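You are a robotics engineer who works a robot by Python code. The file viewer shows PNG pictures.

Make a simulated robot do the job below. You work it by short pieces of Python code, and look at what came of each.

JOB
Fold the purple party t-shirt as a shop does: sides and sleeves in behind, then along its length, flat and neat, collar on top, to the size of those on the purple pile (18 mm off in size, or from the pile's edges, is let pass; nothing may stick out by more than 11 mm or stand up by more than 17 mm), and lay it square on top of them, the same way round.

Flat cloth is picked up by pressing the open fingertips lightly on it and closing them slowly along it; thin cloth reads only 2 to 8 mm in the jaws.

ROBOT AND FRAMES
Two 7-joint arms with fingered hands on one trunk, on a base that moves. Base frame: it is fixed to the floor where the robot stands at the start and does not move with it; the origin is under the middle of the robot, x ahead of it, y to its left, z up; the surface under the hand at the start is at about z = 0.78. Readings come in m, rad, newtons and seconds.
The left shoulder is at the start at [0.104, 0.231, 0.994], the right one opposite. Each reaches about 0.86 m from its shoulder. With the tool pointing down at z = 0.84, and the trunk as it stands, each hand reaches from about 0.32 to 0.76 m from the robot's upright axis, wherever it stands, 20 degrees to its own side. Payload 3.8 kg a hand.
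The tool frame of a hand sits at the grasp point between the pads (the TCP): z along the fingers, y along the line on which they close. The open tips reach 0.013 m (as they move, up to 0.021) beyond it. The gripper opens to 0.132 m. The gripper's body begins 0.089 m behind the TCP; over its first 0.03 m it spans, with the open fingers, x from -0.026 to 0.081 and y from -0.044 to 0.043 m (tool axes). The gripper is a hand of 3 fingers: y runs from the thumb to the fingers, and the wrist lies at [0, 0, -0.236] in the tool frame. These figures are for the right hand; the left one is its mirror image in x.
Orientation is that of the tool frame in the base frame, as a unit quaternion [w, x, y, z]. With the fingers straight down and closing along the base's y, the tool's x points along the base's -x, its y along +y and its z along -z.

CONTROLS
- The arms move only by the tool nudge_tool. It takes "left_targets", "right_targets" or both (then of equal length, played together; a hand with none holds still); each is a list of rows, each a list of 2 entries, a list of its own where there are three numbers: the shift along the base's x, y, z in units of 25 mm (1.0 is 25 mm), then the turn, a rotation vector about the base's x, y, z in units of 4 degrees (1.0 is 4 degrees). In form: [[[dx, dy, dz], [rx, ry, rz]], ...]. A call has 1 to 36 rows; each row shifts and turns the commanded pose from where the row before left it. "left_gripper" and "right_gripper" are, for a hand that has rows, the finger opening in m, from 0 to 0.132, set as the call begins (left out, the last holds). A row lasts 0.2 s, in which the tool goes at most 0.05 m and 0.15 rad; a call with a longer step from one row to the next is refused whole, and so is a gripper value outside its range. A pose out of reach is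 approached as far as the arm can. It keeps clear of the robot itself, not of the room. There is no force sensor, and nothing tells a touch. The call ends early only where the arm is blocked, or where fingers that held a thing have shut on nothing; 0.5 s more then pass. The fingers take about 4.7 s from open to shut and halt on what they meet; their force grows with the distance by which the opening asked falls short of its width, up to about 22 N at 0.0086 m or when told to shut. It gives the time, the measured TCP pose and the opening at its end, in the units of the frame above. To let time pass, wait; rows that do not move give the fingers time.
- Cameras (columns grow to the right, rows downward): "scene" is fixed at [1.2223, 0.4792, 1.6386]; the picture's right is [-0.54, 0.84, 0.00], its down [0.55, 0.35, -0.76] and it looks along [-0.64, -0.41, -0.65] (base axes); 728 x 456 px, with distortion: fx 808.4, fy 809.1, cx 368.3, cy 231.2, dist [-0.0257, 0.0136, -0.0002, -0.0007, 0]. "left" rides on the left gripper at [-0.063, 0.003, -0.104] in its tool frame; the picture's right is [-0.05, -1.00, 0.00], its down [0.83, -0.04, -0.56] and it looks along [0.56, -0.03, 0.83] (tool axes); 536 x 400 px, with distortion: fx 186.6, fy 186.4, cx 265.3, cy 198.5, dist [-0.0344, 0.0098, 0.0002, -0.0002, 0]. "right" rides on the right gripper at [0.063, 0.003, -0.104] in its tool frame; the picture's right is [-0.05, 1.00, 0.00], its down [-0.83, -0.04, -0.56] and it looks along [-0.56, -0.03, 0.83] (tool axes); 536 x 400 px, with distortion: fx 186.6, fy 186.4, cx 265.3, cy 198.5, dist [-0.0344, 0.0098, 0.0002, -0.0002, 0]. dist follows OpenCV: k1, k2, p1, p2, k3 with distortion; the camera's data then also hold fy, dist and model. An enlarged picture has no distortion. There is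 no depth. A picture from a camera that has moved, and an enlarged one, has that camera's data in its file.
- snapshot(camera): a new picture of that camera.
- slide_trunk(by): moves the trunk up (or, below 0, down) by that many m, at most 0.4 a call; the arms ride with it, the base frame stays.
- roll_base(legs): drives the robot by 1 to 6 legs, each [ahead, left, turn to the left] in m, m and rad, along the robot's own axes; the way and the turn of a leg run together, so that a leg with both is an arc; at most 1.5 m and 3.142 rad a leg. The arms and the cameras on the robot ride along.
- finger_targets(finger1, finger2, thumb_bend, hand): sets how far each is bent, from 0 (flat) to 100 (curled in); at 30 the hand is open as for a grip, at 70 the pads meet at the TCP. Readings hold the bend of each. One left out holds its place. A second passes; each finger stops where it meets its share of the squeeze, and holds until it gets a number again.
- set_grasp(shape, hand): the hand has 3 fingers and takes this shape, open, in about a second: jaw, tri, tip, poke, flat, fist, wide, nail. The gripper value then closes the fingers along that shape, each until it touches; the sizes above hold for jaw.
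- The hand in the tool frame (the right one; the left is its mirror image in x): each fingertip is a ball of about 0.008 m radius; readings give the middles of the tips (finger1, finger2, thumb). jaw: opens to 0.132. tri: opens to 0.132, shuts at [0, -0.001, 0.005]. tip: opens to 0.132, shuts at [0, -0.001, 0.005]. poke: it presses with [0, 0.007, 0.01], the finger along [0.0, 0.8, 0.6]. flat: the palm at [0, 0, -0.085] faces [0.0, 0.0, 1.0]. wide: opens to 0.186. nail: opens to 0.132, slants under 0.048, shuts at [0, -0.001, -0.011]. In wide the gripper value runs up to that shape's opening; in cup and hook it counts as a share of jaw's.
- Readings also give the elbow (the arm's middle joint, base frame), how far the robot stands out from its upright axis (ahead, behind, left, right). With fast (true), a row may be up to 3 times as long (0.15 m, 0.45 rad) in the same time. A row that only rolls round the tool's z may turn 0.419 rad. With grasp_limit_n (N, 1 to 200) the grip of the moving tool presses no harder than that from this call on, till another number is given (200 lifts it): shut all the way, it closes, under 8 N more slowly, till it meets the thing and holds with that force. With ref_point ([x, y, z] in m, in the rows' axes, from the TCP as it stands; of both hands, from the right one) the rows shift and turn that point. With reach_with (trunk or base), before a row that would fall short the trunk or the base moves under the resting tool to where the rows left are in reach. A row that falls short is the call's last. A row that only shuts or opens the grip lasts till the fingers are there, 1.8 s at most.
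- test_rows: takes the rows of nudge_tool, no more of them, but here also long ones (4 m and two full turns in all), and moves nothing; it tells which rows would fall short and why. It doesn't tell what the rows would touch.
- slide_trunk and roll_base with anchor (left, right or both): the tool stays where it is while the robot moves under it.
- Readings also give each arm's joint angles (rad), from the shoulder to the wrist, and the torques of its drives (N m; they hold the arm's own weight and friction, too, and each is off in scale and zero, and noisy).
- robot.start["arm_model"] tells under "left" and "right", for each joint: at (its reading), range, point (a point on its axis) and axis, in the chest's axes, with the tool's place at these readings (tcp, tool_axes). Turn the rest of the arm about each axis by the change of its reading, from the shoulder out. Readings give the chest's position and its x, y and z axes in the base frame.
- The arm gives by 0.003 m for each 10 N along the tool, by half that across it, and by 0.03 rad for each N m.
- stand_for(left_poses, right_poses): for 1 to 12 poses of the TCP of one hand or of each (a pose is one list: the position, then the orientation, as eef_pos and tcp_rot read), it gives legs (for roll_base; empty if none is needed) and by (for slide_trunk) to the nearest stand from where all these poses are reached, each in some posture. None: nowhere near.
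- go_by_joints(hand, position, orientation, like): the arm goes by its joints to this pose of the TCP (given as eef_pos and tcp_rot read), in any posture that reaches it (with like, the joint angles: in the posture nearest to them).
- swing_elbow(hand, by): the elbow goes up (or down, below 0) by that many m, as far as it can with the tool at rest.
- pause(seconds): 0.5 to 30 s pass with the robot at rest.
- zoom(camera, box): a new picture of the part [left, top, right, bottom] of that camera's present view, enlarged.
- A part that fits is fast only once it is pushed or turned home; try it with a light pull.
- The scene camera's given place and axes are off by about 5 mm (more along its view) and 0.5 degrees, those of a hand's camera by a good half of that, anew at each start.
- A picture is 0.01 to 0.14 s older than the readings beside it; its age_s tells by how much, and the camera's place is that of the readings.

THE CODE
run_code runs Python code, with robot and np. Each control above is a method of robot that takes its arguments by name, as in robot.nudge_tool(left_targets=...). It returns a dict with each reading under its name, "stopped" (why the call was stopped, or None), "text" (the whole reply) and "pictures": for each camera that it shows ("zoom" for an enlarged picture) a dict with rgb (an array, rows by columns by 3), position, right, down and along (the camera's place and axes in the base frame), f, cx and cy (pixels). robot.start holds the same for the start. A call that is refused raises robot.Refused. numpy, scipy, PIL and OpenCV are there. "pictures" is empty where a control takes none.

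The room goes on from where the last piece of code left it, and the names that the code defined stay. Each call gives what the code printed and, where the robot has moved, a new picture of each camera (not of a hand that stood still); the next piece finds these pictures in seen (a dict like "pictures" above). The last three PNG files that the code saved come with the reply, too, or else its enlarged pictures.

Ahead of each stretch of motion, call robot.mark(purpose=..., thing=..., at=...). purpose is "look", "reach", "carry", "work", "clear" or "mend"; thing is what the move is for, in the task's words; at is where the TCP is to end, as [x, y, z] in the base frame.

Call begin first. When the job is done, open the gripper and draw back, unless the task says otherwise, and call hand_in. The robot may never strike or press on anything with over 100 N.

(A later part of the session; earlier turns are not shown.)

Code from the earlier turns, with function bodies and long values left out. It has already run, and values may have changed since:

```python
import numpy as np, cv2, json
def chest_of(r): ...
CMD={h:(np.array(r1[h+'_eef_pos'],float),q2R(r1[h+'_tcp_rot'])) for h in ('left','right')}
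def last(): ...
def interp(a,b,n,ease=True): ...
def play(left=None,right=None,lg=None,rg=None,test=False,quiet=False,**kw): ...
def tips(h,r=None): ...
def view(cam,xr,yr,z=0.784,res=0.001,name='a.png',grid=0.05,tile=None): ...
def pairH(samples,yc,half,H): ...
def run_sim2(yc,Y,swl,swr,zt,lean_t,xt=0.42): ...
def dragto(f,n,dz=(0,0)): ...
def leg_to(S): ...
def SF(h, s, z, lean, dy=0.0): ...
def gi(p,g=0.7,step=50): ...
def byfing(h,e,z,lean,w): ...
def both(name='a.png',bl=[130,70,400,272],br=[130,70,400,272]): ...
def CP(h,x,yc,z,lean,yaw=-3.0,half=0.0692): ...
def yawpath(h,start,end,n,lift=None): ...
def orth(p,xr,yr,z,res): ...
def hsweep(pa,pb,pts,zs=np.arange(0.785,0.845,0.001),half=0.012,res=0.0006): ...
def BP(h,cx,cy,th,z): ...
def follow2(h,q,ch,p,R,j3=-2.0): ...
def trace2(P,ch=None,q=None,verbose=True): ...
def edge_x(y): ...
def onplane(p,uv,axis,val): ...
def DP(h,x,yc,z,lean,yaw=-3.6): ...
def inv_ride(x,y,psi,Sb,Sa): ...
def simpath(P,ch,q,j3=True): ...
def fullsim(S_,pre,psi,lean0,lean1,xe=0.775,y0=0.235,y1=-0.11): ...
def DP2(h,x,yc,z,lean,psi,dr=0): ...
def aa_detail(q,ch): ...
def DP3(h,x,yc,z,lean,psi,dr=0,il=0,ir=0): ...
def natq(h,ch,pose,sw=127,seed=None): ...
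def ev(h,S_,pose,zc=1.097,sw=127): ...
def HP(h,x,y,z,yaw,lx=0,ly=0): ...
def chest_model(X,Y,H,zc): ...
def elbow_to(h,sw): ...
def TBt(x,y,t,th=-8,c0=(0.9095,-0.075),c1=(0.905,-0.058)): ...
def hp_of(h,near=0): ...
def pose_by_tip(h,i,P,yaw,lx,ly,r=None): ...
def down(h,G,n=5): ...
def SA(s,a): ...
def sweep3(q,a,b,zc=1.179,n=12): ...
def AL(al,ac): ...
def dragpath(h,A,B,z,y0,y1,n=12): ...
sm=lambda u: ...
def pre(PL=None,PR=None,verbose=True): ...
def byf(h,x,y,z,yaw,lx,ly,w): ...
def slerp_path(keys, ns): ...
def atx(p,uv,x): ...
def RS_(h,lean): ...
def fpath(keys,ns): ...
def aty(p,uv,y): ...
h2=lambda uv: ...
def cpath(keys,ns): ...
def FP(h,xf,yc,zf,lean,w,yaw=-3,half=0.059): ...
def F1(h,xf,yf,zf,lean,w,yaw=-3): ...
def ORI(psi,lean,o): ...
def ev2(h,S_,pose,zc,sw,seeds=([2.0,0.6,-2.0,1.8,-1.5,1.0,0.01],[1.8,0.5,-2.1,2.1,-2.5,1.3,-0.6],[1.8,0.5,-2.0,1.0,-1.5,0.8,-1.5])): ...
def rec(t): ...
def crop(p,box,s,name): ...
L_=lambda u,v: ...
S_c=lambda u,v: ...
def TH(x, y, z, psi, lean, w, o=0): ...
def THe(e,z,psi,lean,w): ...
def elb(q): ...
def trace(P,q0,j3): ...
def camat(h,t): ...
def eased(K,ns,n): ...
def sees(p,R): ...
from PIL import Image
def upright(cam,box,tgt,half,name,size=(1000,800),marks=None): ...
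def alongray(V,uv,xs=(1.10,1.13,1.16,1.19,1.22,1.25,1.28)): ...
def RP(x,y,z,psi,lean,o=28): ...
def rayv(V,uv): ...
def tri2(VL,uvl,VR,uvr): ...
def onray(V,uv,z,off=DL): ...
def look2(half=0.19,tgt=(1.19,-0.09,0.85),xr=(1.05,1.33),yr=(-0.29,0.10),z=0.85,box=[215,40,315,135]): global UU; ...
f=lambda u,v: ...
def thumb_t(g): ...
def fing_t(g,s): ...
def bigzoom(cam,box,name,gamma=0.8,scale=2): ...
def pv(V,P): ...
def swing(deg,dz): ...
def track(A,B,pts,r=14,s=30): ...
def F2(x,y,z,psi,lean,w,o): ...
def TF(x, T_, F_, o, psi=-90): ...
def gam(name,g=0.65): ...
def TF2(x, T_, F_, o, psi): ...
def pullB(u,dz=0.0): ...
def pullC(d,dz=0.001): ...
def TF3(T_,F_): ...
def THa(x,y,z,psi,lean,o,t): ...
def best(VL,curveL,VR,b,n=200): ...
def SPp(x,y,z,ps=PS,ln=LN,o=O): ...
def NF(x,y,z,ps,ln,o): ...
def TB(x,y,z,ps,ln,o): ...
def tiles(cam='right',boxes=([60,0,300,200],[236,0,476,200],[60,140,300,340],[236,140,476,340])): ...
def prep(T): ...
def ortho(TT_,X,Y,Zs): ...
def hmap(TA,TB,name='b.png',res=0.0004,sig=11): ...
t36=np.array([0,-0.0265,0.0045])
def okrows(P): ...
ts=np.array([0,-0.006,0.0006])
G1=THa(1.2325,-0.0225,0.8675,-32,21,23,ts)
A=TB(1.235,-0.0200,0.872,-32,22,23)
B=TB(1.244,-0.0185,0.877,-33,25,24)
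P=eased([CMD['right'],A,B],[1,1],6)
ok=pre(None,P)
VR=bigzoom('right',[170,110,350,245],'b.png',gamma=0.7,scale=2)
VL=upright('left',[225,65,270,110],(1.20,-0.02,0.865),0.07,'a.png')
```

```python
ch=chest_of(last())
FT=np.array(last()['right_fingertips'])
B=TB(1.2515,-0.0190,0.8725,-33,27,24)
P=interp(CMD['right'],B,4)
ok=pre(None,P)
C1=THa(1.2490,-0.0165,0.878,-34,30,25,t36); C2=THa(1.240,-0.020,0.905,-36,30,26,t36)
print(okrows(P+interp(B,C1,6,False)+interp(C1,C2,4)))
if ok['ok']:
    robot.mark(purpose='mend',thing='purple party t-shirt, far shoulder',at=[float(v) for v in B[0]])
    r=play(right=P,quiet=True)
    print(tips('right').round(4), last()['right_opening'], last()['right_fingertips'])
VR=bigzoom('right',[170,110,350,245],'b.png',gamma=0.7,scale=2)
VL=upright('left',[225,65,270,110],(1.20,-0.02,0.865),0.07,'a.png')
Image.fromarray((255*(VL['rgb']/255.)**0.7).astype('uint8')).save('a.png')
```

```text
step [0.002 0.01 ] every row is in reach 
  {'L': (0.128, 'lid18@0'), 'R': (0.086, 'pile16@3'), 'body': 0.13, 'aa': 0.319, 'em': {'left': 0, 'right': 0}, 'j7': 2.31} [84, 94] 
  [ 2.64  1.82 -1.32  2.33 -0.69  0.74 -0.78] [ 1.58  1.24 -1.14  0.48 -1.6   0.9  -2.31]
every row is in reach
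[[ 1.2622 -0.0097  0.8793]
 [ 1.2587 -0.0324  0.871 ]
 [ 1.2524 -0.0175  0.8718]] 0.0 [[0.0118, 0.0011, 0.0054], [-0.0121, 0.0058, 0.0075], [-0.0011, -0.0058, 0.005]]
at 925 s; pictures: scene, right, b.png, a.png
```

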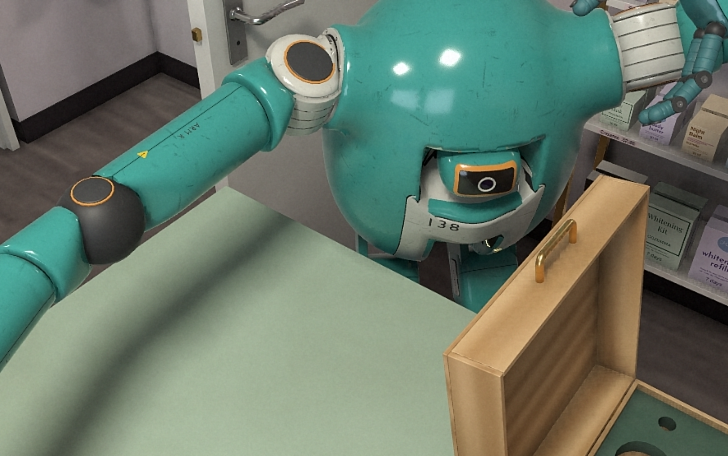

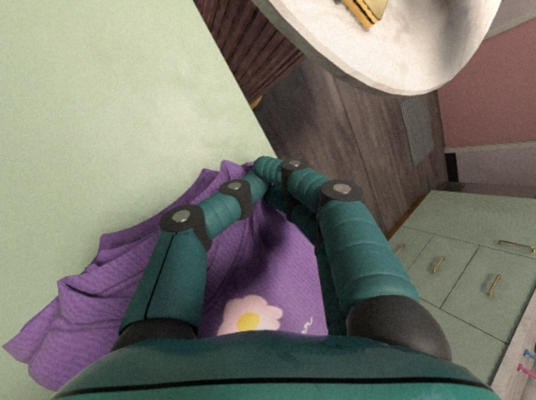

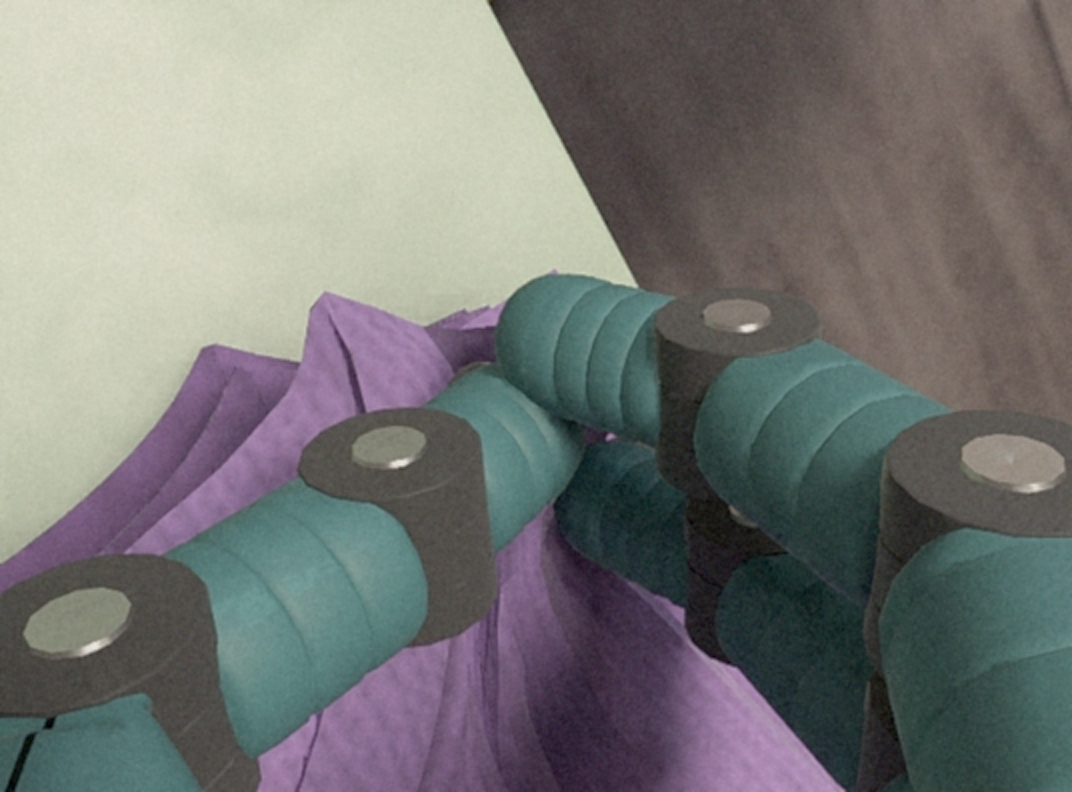

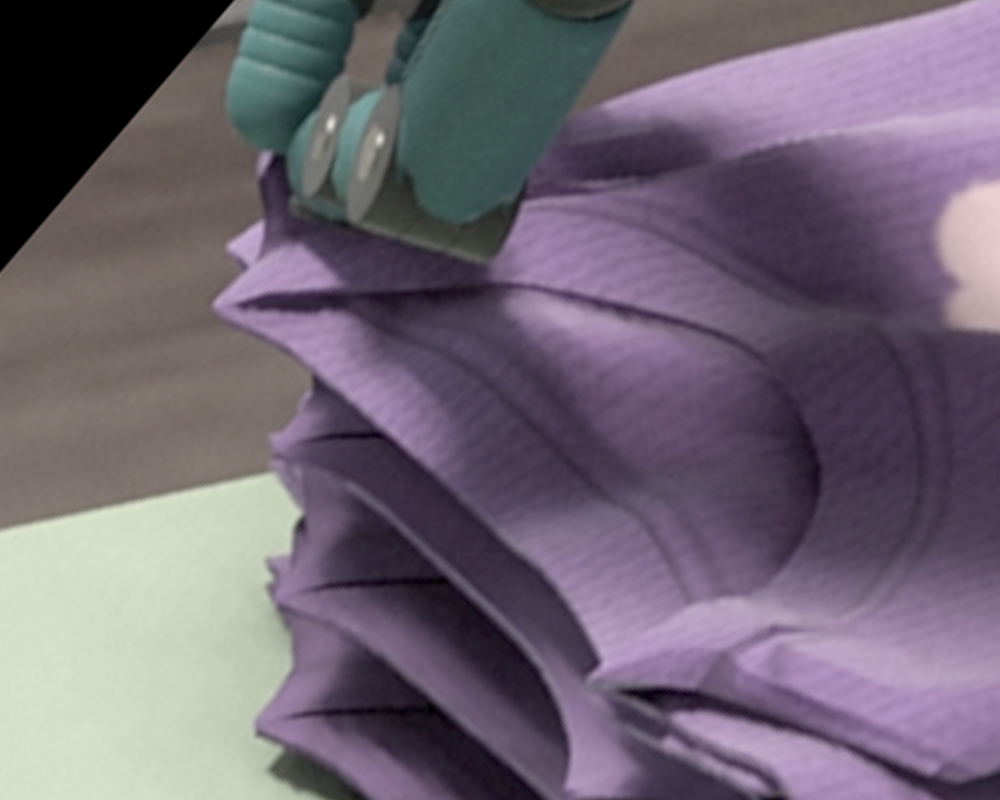

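```python
ch=chest_of(last())
C1=THa(1.2490,-0.0165,0.879,-34,30,25,t36); C2=THa(1.222,-0.045,0.935,-50,28,28,t36)
P=interp(CMD['right'],C1,6,False)+eased([C1,THa(1.245,-0.020,0.897,-37,30,26,t36),C2],[1,2],7)
ok=pre(None,P)
if ok['ok']:
    robot.mark(purpose='clear',thing='purple party t-shirt, far shoulder',at=[float(v) for v in C2[0]])
    r=play(right=P,rg=0.036,quiet=True)
    print(tips('right').round(4), last()['right_opening'], last()['right_fingertips'])
V=view('right',(1.05,1.33),(-0.29,0.10),z=0.862,res=0.0004,name='c.png')
VL2=upright('left',[215,40,315,135],(1.19,-0.11,0.85),0.17,'b.png')
VL=upright('left',[225,65,270,110],(1.20,-0.02,0.865),0.07,'a.png')
Image.fromarray((255*(VL['rgb']/255.)**0.7).astype('uint8')).save('a.png')
```

```text
step [0.017 0.072] every row is in reach 
  {'L': (0.128, 'lid18@0'), 'R': (0.088, 'pile16@0'), 'body': 0.13, 'aa': 0.318, 'em': {'left': 0, 'right': 0}, 'j7': 2.32} [84, 98] 
  [ 2.64  1.82 -1.32  2.33 -0.69  0.74 -0.78] [ 1.64  1.5  -1.23  0.9  -1.81  1.   -1.75]
[[ 1.2596 -0.0705  0.9634]
 [ 1.2466 -0.0879  0.9529]
 [ 1.2222 -0.0436  0.9345]] 0.0359 [[0.0121, 0.0259, 0.0048], [-0.012, 0.0255, 0.0052], [-0.0003, -0.027, 0.0037]]
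at 928 s; pictures: scene, right, c.png, b.png, a.png
```

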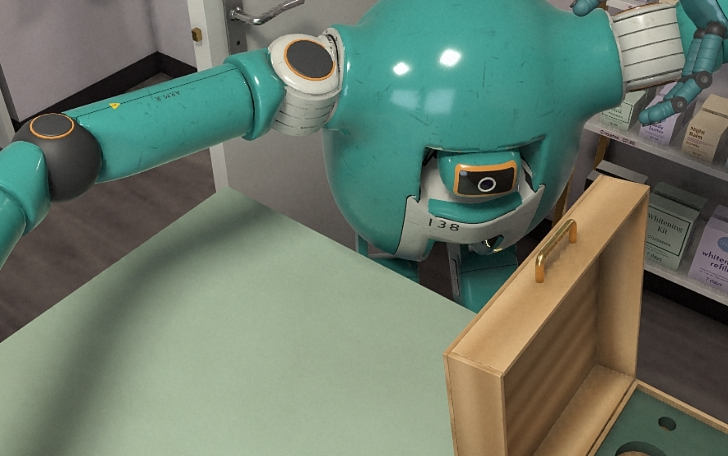

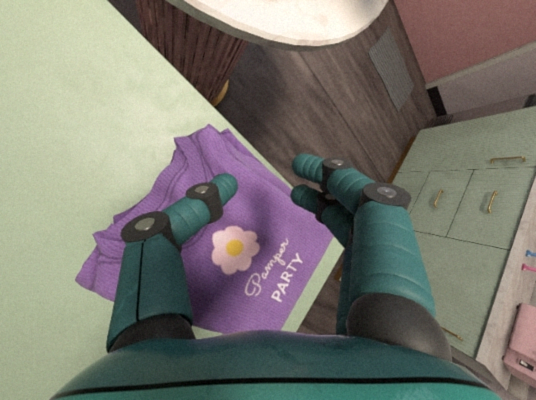

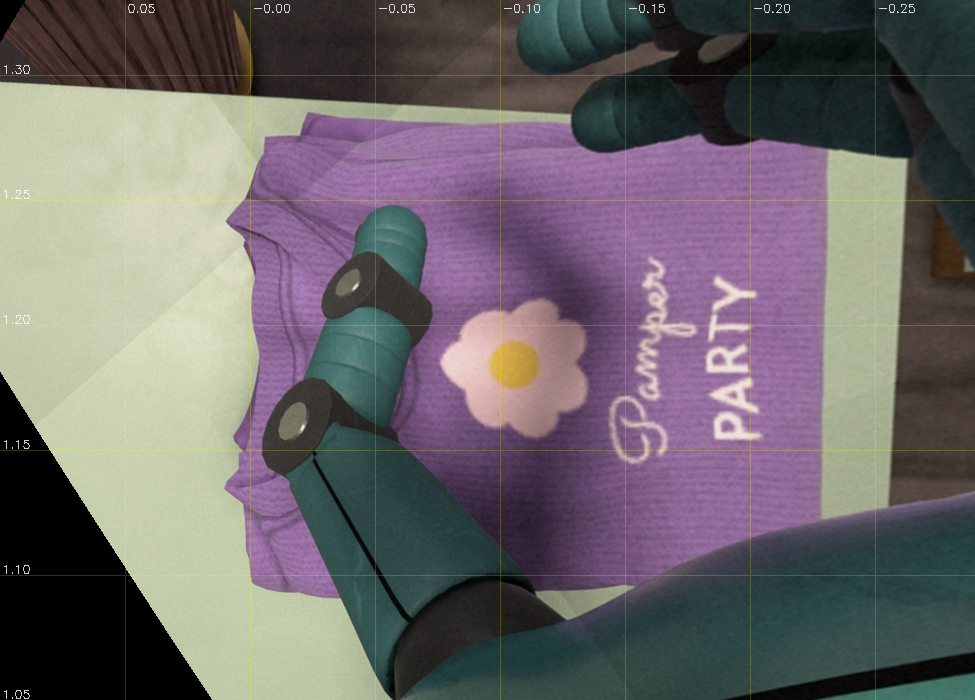

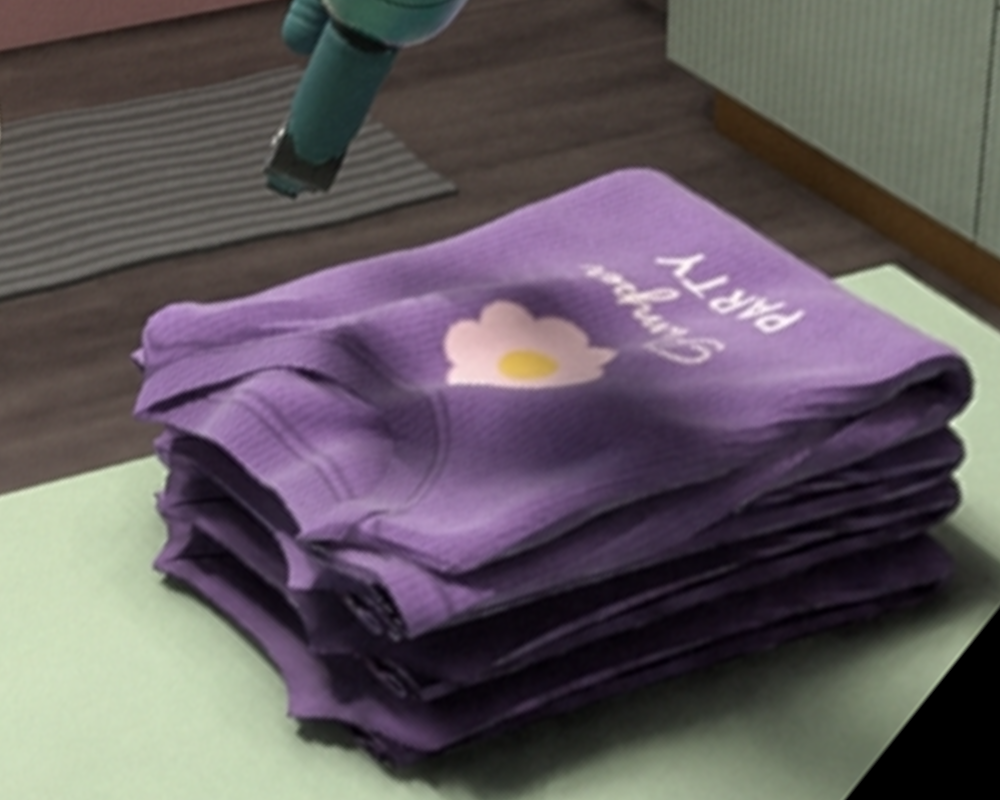

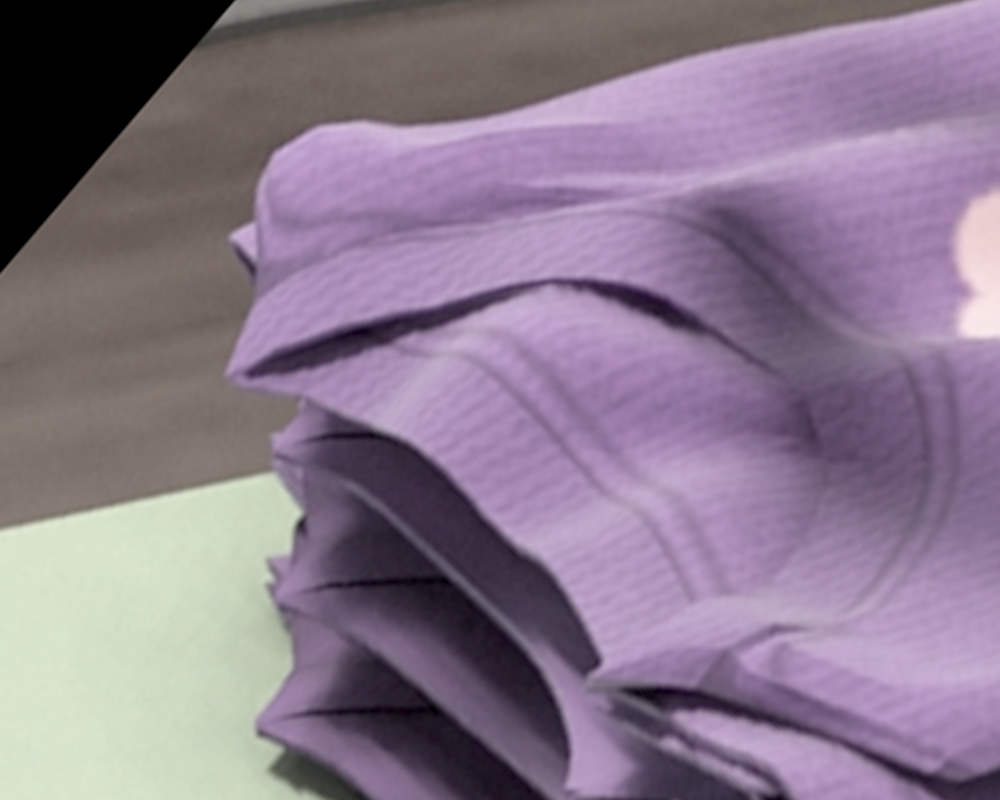

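```python
T1=tiles(boxes=([60,100,260,250],[60,190,260,340],[170,100,370,250],[170,190,370,340]))
VR=bigzoom('right',[150,105,270,195],'b.png',gamma=0.7,scale=2)
```

```text
at 928 s; pictures: b.png
```

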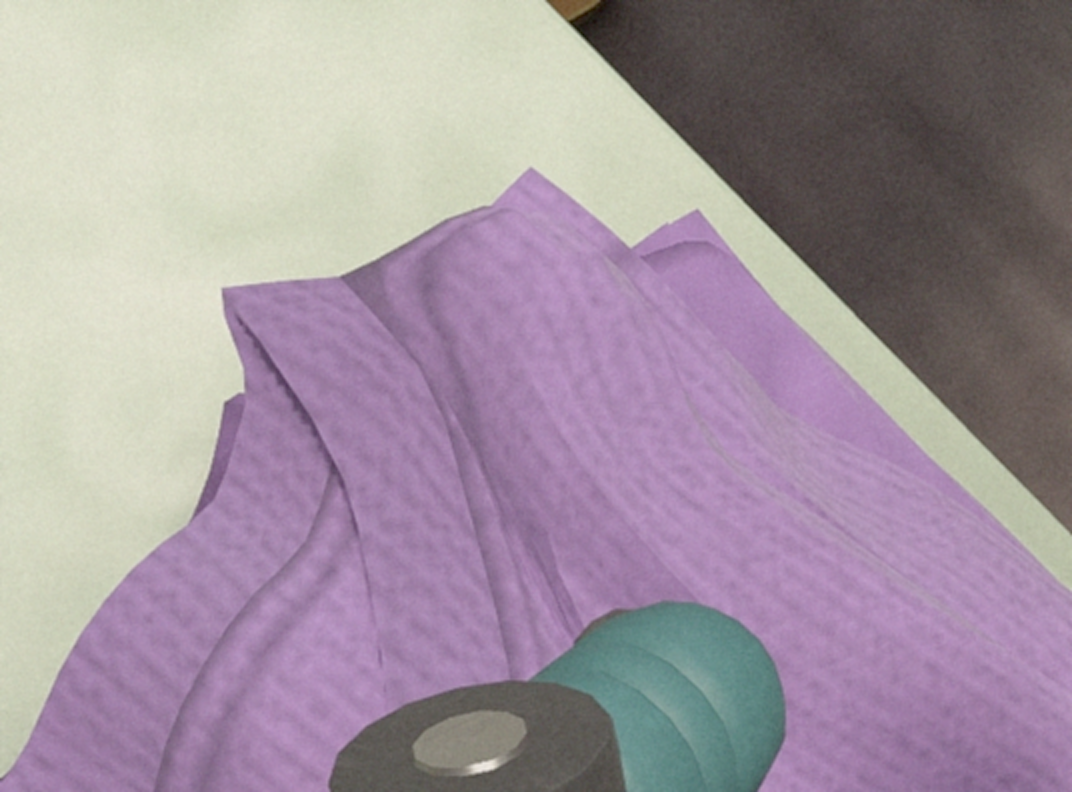

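```python
for n,a,b in [('tip',(229,376),(223,289)),('hem',(231,237),(531,168)),('shoulder',(275,155),(490,208)),('band seam',(258,300),(342,277))]:
    print(n,tri2(VL,a,VR,b))
for uv in [(335,122),(420,128),(560,283),(690,205),(900,128)]:
    print(uv,[onray(VL,uv,z).tolist() for z in (0.868,0.874,0.88)])
```

```text
tip (array([1.245, 0.013, 0.849]), 0.002)
hem (array([ 1.28 , -0.004,  0.852]), 0.0019)
shoulder (array([ 1.266, -0.005,  0.872]), 0.0016)
band seam (array([1.254, 0.004, 0.855]), 0.0021)
(335, 122) [[1.28, -0.02, 0.868], [1.269, -0.014, 0.874], [1.258, -0.009, 0.88]]
(420, 128) [[1.272, -0.03, 0.868], [1.261, -0.024, 0.874], [1.251, -0.019, 0.88]]
(560, 283) [[1.218, -0.025, 0.868], [1.208, -0.019, 0.874], [1.198, -0.014, 0.88]]
(690, 205) [[1.231, -0.053, 0.868], [1.221, -0.047, 0.874], [1.21, -0.041, 0.88]]
(900, 128) [[1.238, -0.093, 0.868], [1.228, -0.087, 0.874], [1.218, -0.081, 0.88]]
at 928 s; pictures: none, as the robot has not moved
```

```python
ch=chest_of(last())
print(CMD['right'][0])
S2=RP(1.195,-0.095,0.962,-75,20,28)
P=interp(CMD['right'],S2,12)
ok=pre(None,P)
if ok['ok']:
    robot.mark(purpose='clear',thing='purple party t-shirt',at=[float(v) for v in S2[0]])
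    r=play(right=P,rg=0.11,quiet=True)
    print(tips('right').round(4), last()['right_opening'])
T2=tiles(boxes=([80,60,280,210],[80,180,280,330],[220,60,420,210],[220,180,420,330]))
print(np.array(T1[0]['position']),np.array(T2[0]['position']))
Xs,Ys,Hh,C=hmap(T1,T2,'b.png',sig=10)
V=view('right',(1.05,1.33),(-0.29,0.10),z=0.862,res=0.0004,name='c.png')
```

```text
[ 1.23422264 -0.06285303  0.95094918]
step [0.005 0.047] every row is in reach 
  {'L': (0.128, 'lid18@0'), 'R': (0.155, 'pile16@0'), 'body': 0.129, 'aa': 0.318, 'em': {'left': 0, 'right': 0}, 'j7': 1.72} [84, 98] 
  [ 2.64  1.82 -1.32  2.33 -0.69  0.74 -0.78] [ 1.68  1.57 -1.24  1.03 -1.88  1.24 -1.25]
[[ 1.224  -0.1468  0.9824]
 [ 1.205  -0.1573  0.9725]
 [ 1.1825 -0.0371  0.9361]] 0.1092
[ 1.2057 -0.0158  1.06  ] [ 1.1918 -0.0556  1.0772]
at 930 s; pictures: scene, right, b.png, c.png
```

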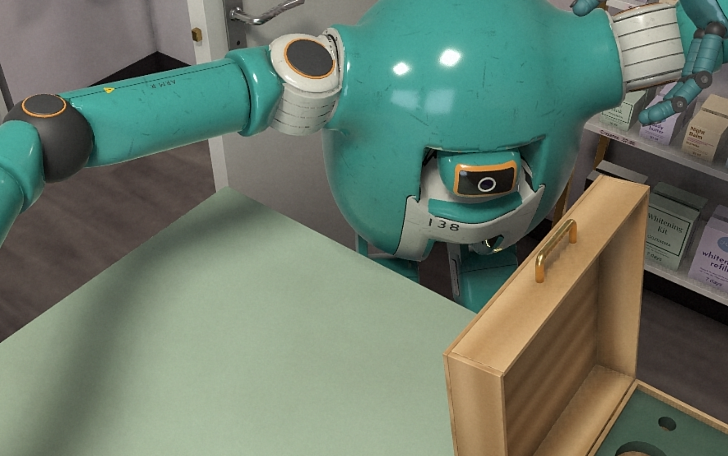

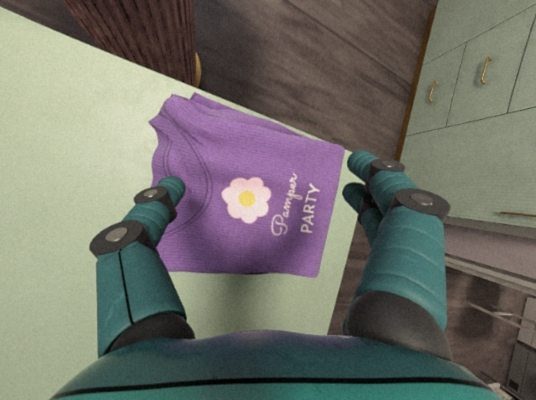

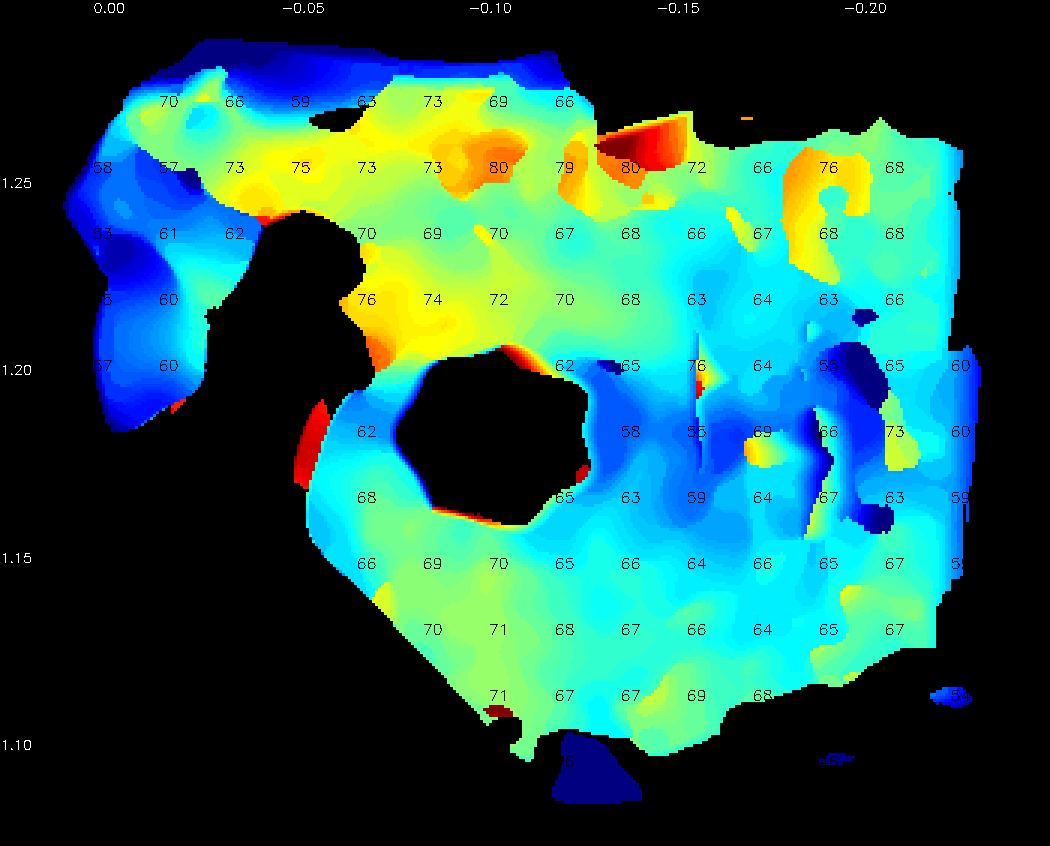

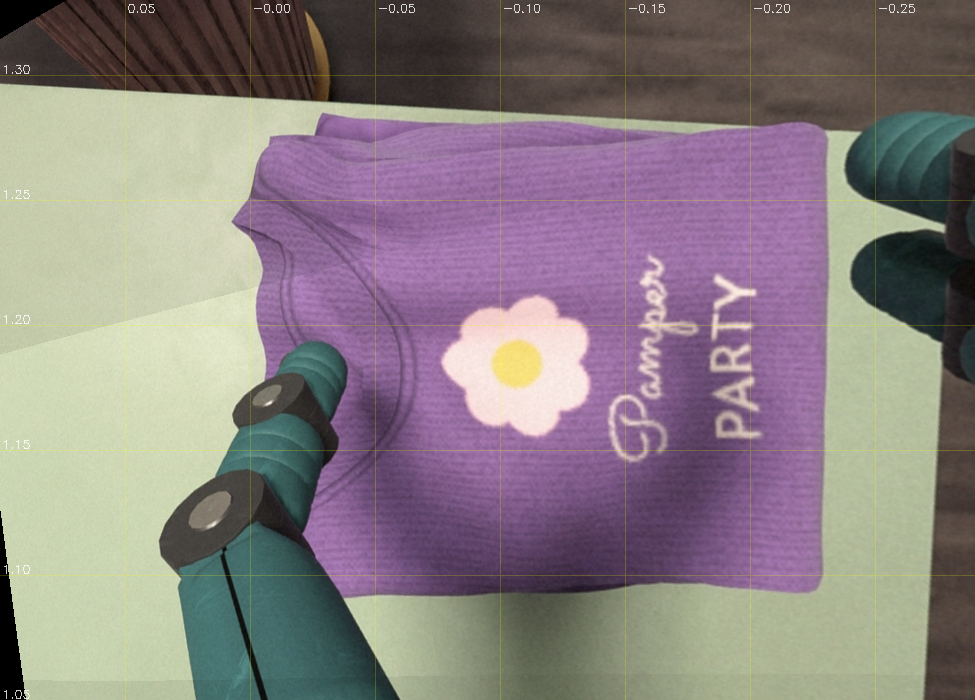

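```python
ch=chest_of(last())
S3=RP(1.140,-0.125,0.972,-88,16,30)
P=interp(CMD['right'],S3,7)
ok=pre(None,P)
if ok['ok']:
    robot.mark(purpose='clear',thing='purple party t-shirt',at=[float(v) for v in S3[0]])
    r=play(right=P,quiet=True)
    print(tips('right').round(4), last()['right_opening'])
T3=tiles(boxes=([80,40,280,190],[80,140,280,290],[220,40,420,190],[220,140,420,290]))
print(np.array(T2[0]['position']),np.array(T3[0]['position']))
Xs,Ys,Hh,C=hmap(T2,T3,'b.png',sig=11)
m=C>0.4; print(np.percentile(Hh[m],[5,25,50,75,90,95,99]))
V=view('right',(1.05,1.33),(-0.29,0.10),z=0.862,res=0.0004,name='c.png')
VL2=upright('left',[215,40,315,135],(1.19,-0.11,0.85),0.17,'a.png')
```

```text
step [0.011 0.041] every row is in reach 
  {'L': (0.128, 'lid18@0'), 'R': (0.171, 'pile16@0'), 'body': 0.129, 'aa': 0.318, 'em': {'left': 0, 'right': 0}, 'j7': 1.21} [84, 101] 
  [ 2.64  1.82 -1.32  2.33 -0.69  0.74 -0.78] [ 1.63  1.76 -1.22  1.35 -1.88  1.32 -0.88]
[[ 1.1557 -0.1829  0.9887]
 [ 1.1352 -0.1884  0.9777]
 [ 1.1399 -0.0639  0.95  ]] 0.1092
[ 1.1918 -0.0556  1.0772] [ 1.1409 -0.0936  1.0895]
[0.8535 0.8625 0.867  0.871  0.875  0.8765 0.8785]
at 932 s; pictures: scene, right, b.png, c.png, a.png
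```

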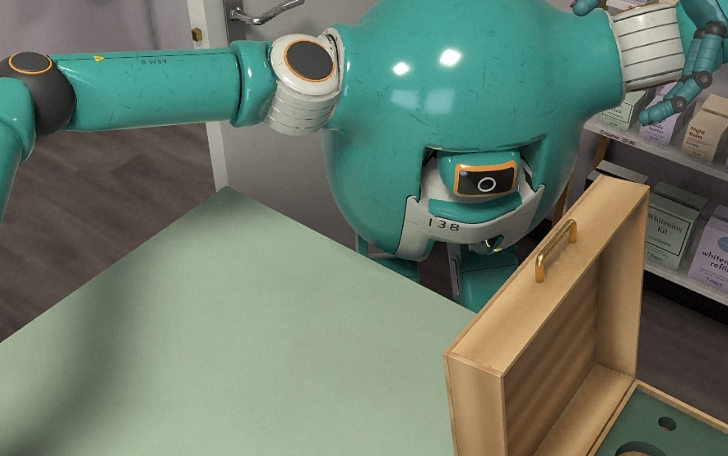

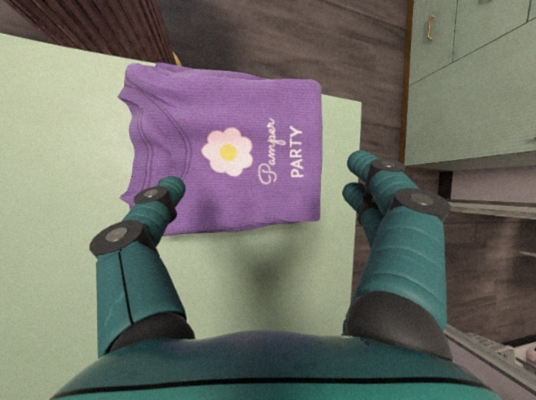

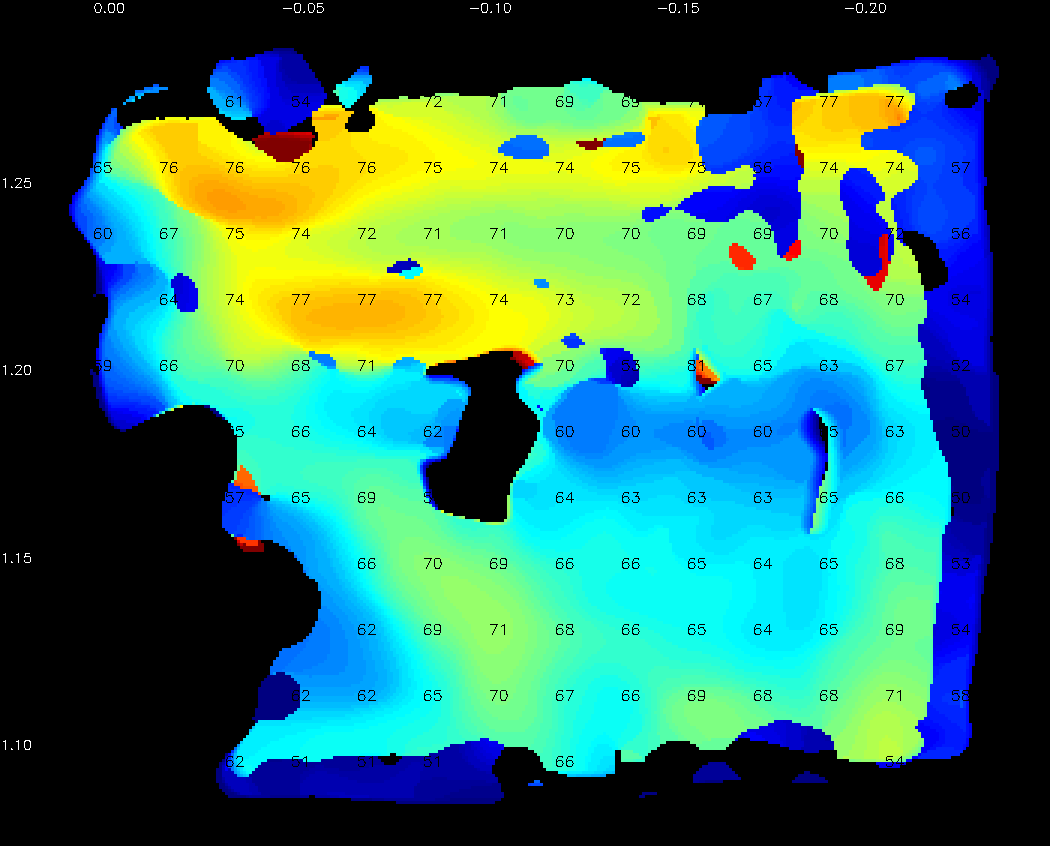

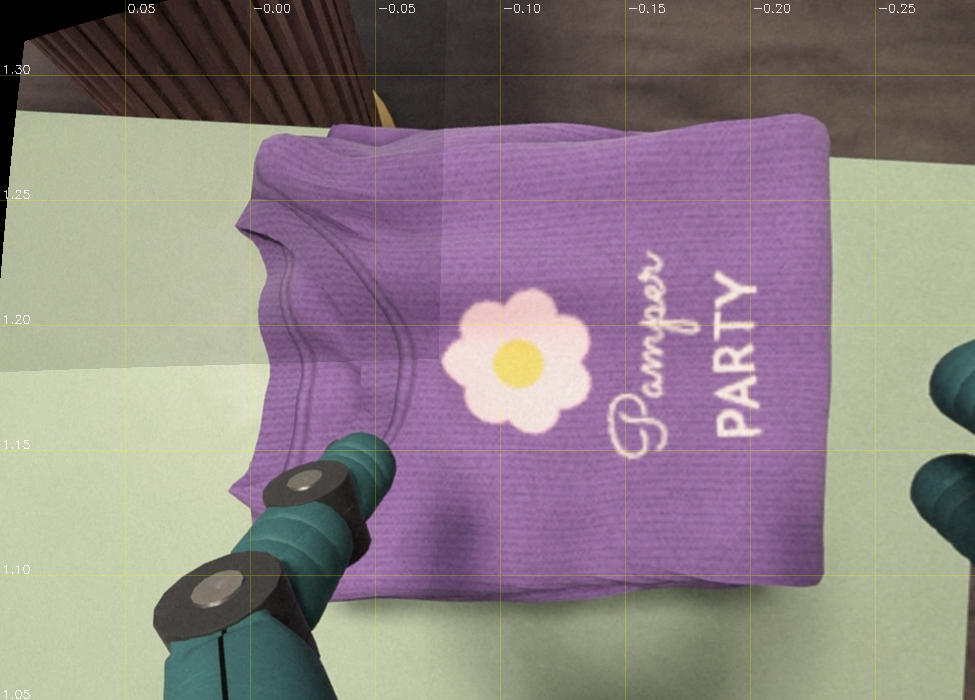

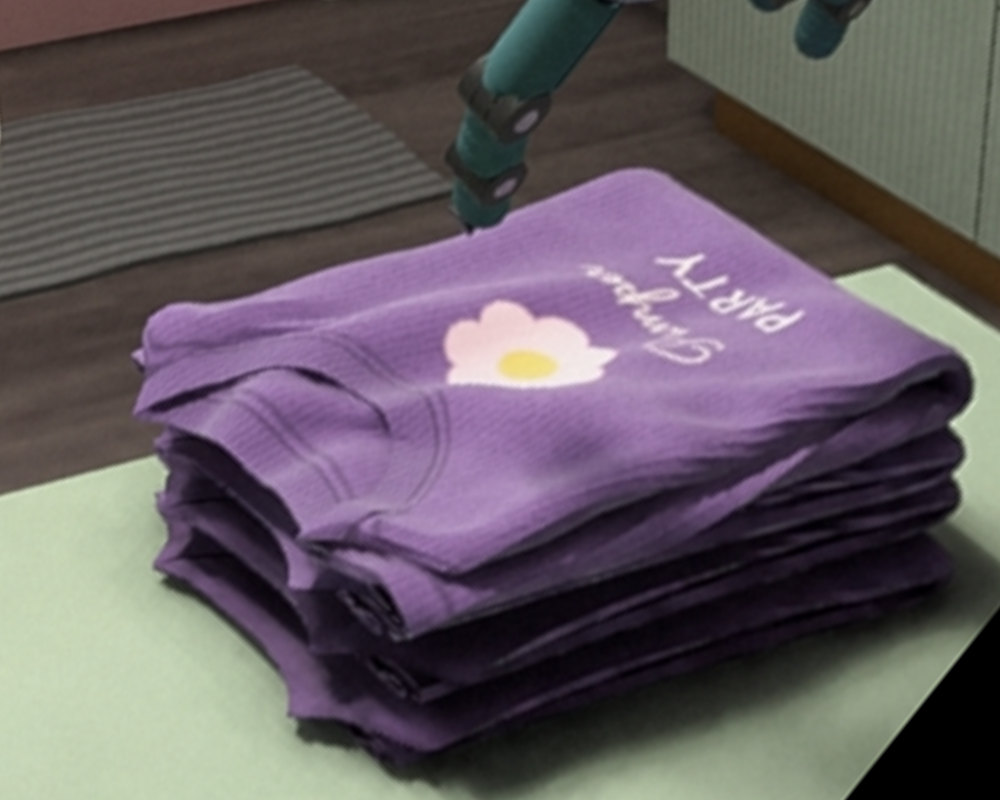

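```python
from scipy.optimize import least_squares
ch=chest_of(last())
FT54=np.array([[0.012,0.035,0.005],[-0.012,0.035,0.005],[0,-0.036,0.004]])
def two(pt,pf,o,F):
    pt=np.array(pt); pf=np.array(pf); d=(pf-pt)/np.linalg.norm(pf-pt)
    def res(v):
        e=ORI(v[0],v[1],o).apply(F[1]-F[2]); return e/np.linalg.norm(e)-d
    v=least_squares(res,[-85,5]).x
    return THa(*pt,v[0],v[1],o,F[2]),v
for o in (38,42,46):
    A,v=two((1.251,-0.038,0.8668),(1.252,-0.110,0.8668),o,FT54)
    B=(A[0]+np.array([0.012,0,0]),A[1]); Hh_=(A[0]+np.array([-0.008,0,0.03]),A[1])
    P=eased([CMD['right'],Hh_,A],[3,1.3],14)
    print(o,v.round(1),okrows(P+[B])[:80],(A[0]+A[1].apply(FT54)).round(3).tolist())
    pre(None,P+[B])
```

```text
38 [-82.2   6.6] every row is in reach [[1.271, -0.106, 0.881], [1.252, -0.11, 0.867], [1.251, -0.038, 0.867]]
step [0.022 0.04 ] every row is in reach 
  {'L': (0.128, 'lid18@0'), 'R': (0.077, 'pile16@13'), 'body': 0.129, 'aa': 0.319, 'em': {'left': 0, 'right': 0}, 'j7': 1.35} [84, 97] 
  [ 2.64  1.82 -1.32  2.33 -0.69  0.74 -0.78] [ 1.54  1.28 -1.16  0.5  -1.72  0.85 -1.35]
42 [-82.6   7. ] every row is in reach [[1.269, -0.106, 0.883], [1.252, -0.11, 0.867], [1.251, -0.038, 0.867]]
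step [0.022 0.046] every row is in reach 
  {'L': (0.128, 'lid18@0'), 'R': (0.073, 'pile16@13'), 'body': 0.129, 'aa': 0.319, 'em': {'left': 0, 'right': 0}, 'j7': 1.16} [84, 102] 
  [ 2.64  1.82 -1.32  2.33 -0.69  0.74 -0.78] [ 1.48  1.37 -1.19  0.7  -1.79  0.77 -1.16]
46 [-83.1   7.5] every row is in reach [[1.268, -0.106, 0.884], [1.252, -0.11, 0.867], [1.251, -0.038, 0.867]]
step [0.022 0.054] every row is in reach 
  {'L': (0.128, 'lid18@0'), 'R': (0.068, 'pile16@13'), 'body': 0.129, 'aa': 0.319, 'em': {'left': 0, 'right': 0}, 'j7': 0.99} [84, 105] 
  [ 2.64  1.82 -1.32  2.33 -0.69  0.74 -0.78] [ 1.45  1.42 -1.23  0.82 -1.9   0.69 -0.99]
at 932 s; pictures: scene
```

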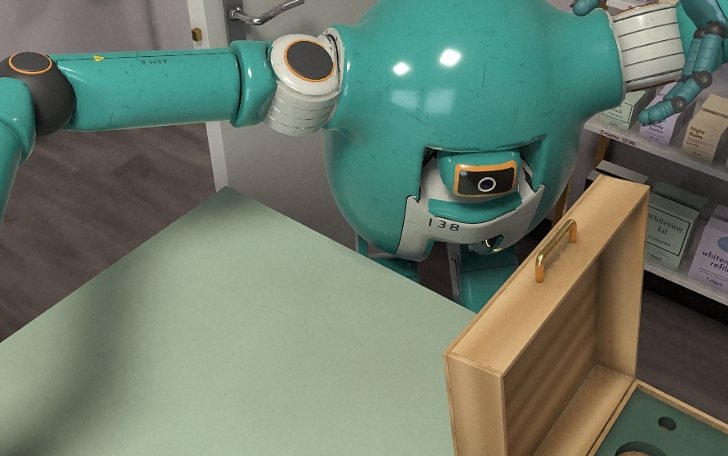

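```python
ch=chest_of(last())
A,v=two((1.247,-0.038,0.8680),(1.249,-0.110,0.8680),40,FT54)
H1=(A[0]+np.array([-0.007,0,0.022]),A[1]); H0=(A[0]+np.array([-0.022,-0.005,0.05]),ORI(v[0]-1,v[1]+2,38))
P=eased([CMD['right'],H0,H1,A],[3,1.2,1.2],15)
ok=pre(None,P)
if ok['ok']:
    robot.mark(purpose='work',thing='purple party t-shirt, smooth the far side',at=[float(x) for x in A[0]])
    r=play(right=P,rg=0.054,quiet=True)
    print(tips('right').round(4), last()['right_opening'])
V=view('right',(1.15,1.33),(-0.29,0.10),z=0.860,res=0.0004,name='c.png')
VL2=upright('left',[215,40,315,135],(1.19,-0.11,0.85),0.17,'a.png')
```

```text
step [0.019 0.042] every row is in reach 
  {'L': (0.128, 'lid18@0'), 'R': (0.076, 'pile16@14'), 'body': 0.129, 'aa': 0.319, 'em': {'left': 0, 'right': 0}, 'j7': 1.13} [84, 103] 
  [ 2.64  1.82 -1.32  2.33 -0.69  0.74 -0.78] [ 1.47  1.43 -1.2   0.81 -1.79  0.8  -1.13]
[[ 1.2679 -0.104   0.8827]
 [ 1.2491 -0.1072  0.8674]
 [ 1.2483 -0.0363  0.8676]] 0.0542
at 936 s; pictures: scene, right, c.png, a.png
```

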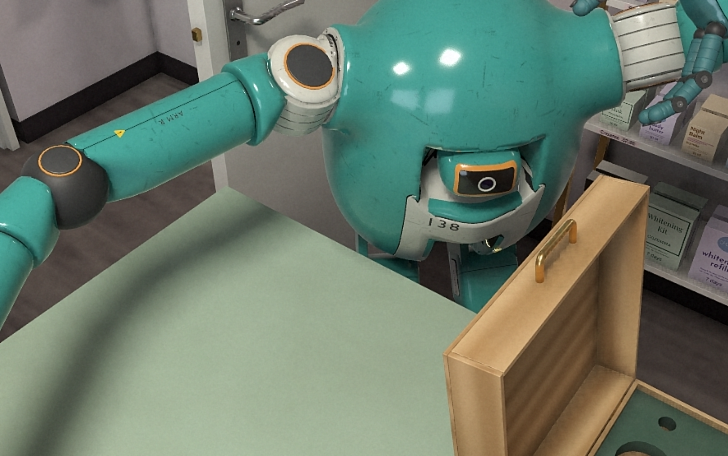

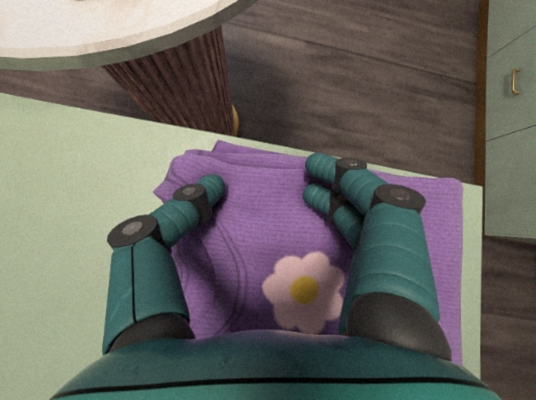

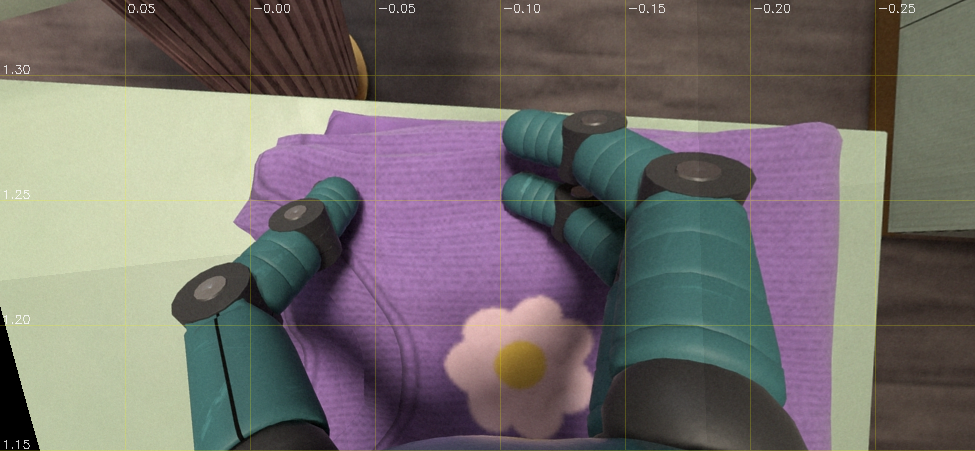

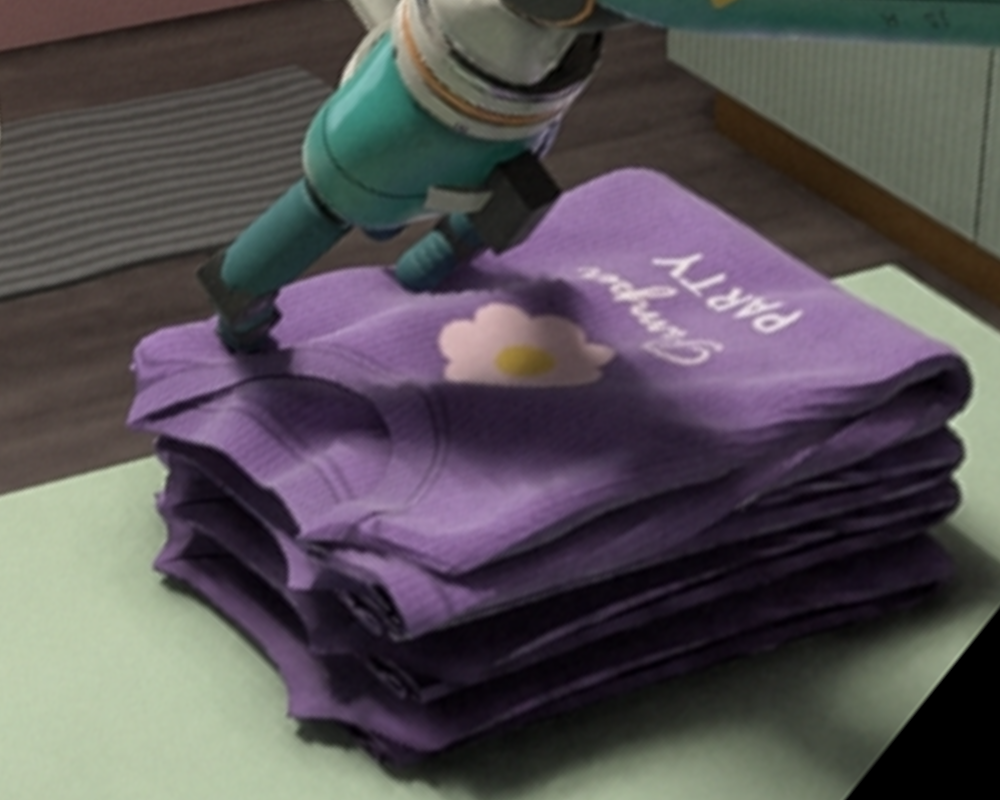

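```python
ch=chest_of(last())
B=(A[0]+np.array([0.009,0,-0.0005]),A[1])
P=interp(CMD['right'],B,4)
ok=pre(None,P)
if ok['ok']:
    robot.mark(purpose='work',thing='purple party t-shirt, smooth the far side',at=[float(x) for x in B[0]])
    r=play(right=P,quiet=True)
    print(tips('right').round(4), last()['right_opening'])
V=view('right',(1.15,1.33),(-0.29,0.10),z=0.860,res=0.0004,name='c.png')
VL2=upright('left',[215,40,315,135],(1.19,-0.11,0.85),0.17,'a.png')
```

```text
step [0.003 0.   ] every row is in reach 
  {'L': (0.128, 'lid18@0'), 'R': (0.076, 'pile16@0'), 'body': 0.129, 'aa': 0.319, 'em': {'left': 0, 'right': 0}, 'j7': 1.2} [84, 103] 
  [ 2.64  1.82 -1.32  2.33 -0.69  0.74 -0.78] [ 1.5   1.38 -1.23  0.7  -1.73  0.79 -1.2 ]
[[ 1.2768 -0.105   0.8824]
 [ 1.258  -0.1081  0.867 ]
 [ 1.2574 -0.0377  0.8662]] 0.0531
at 937 s; pictures: scene, right, c.png, a.png
```

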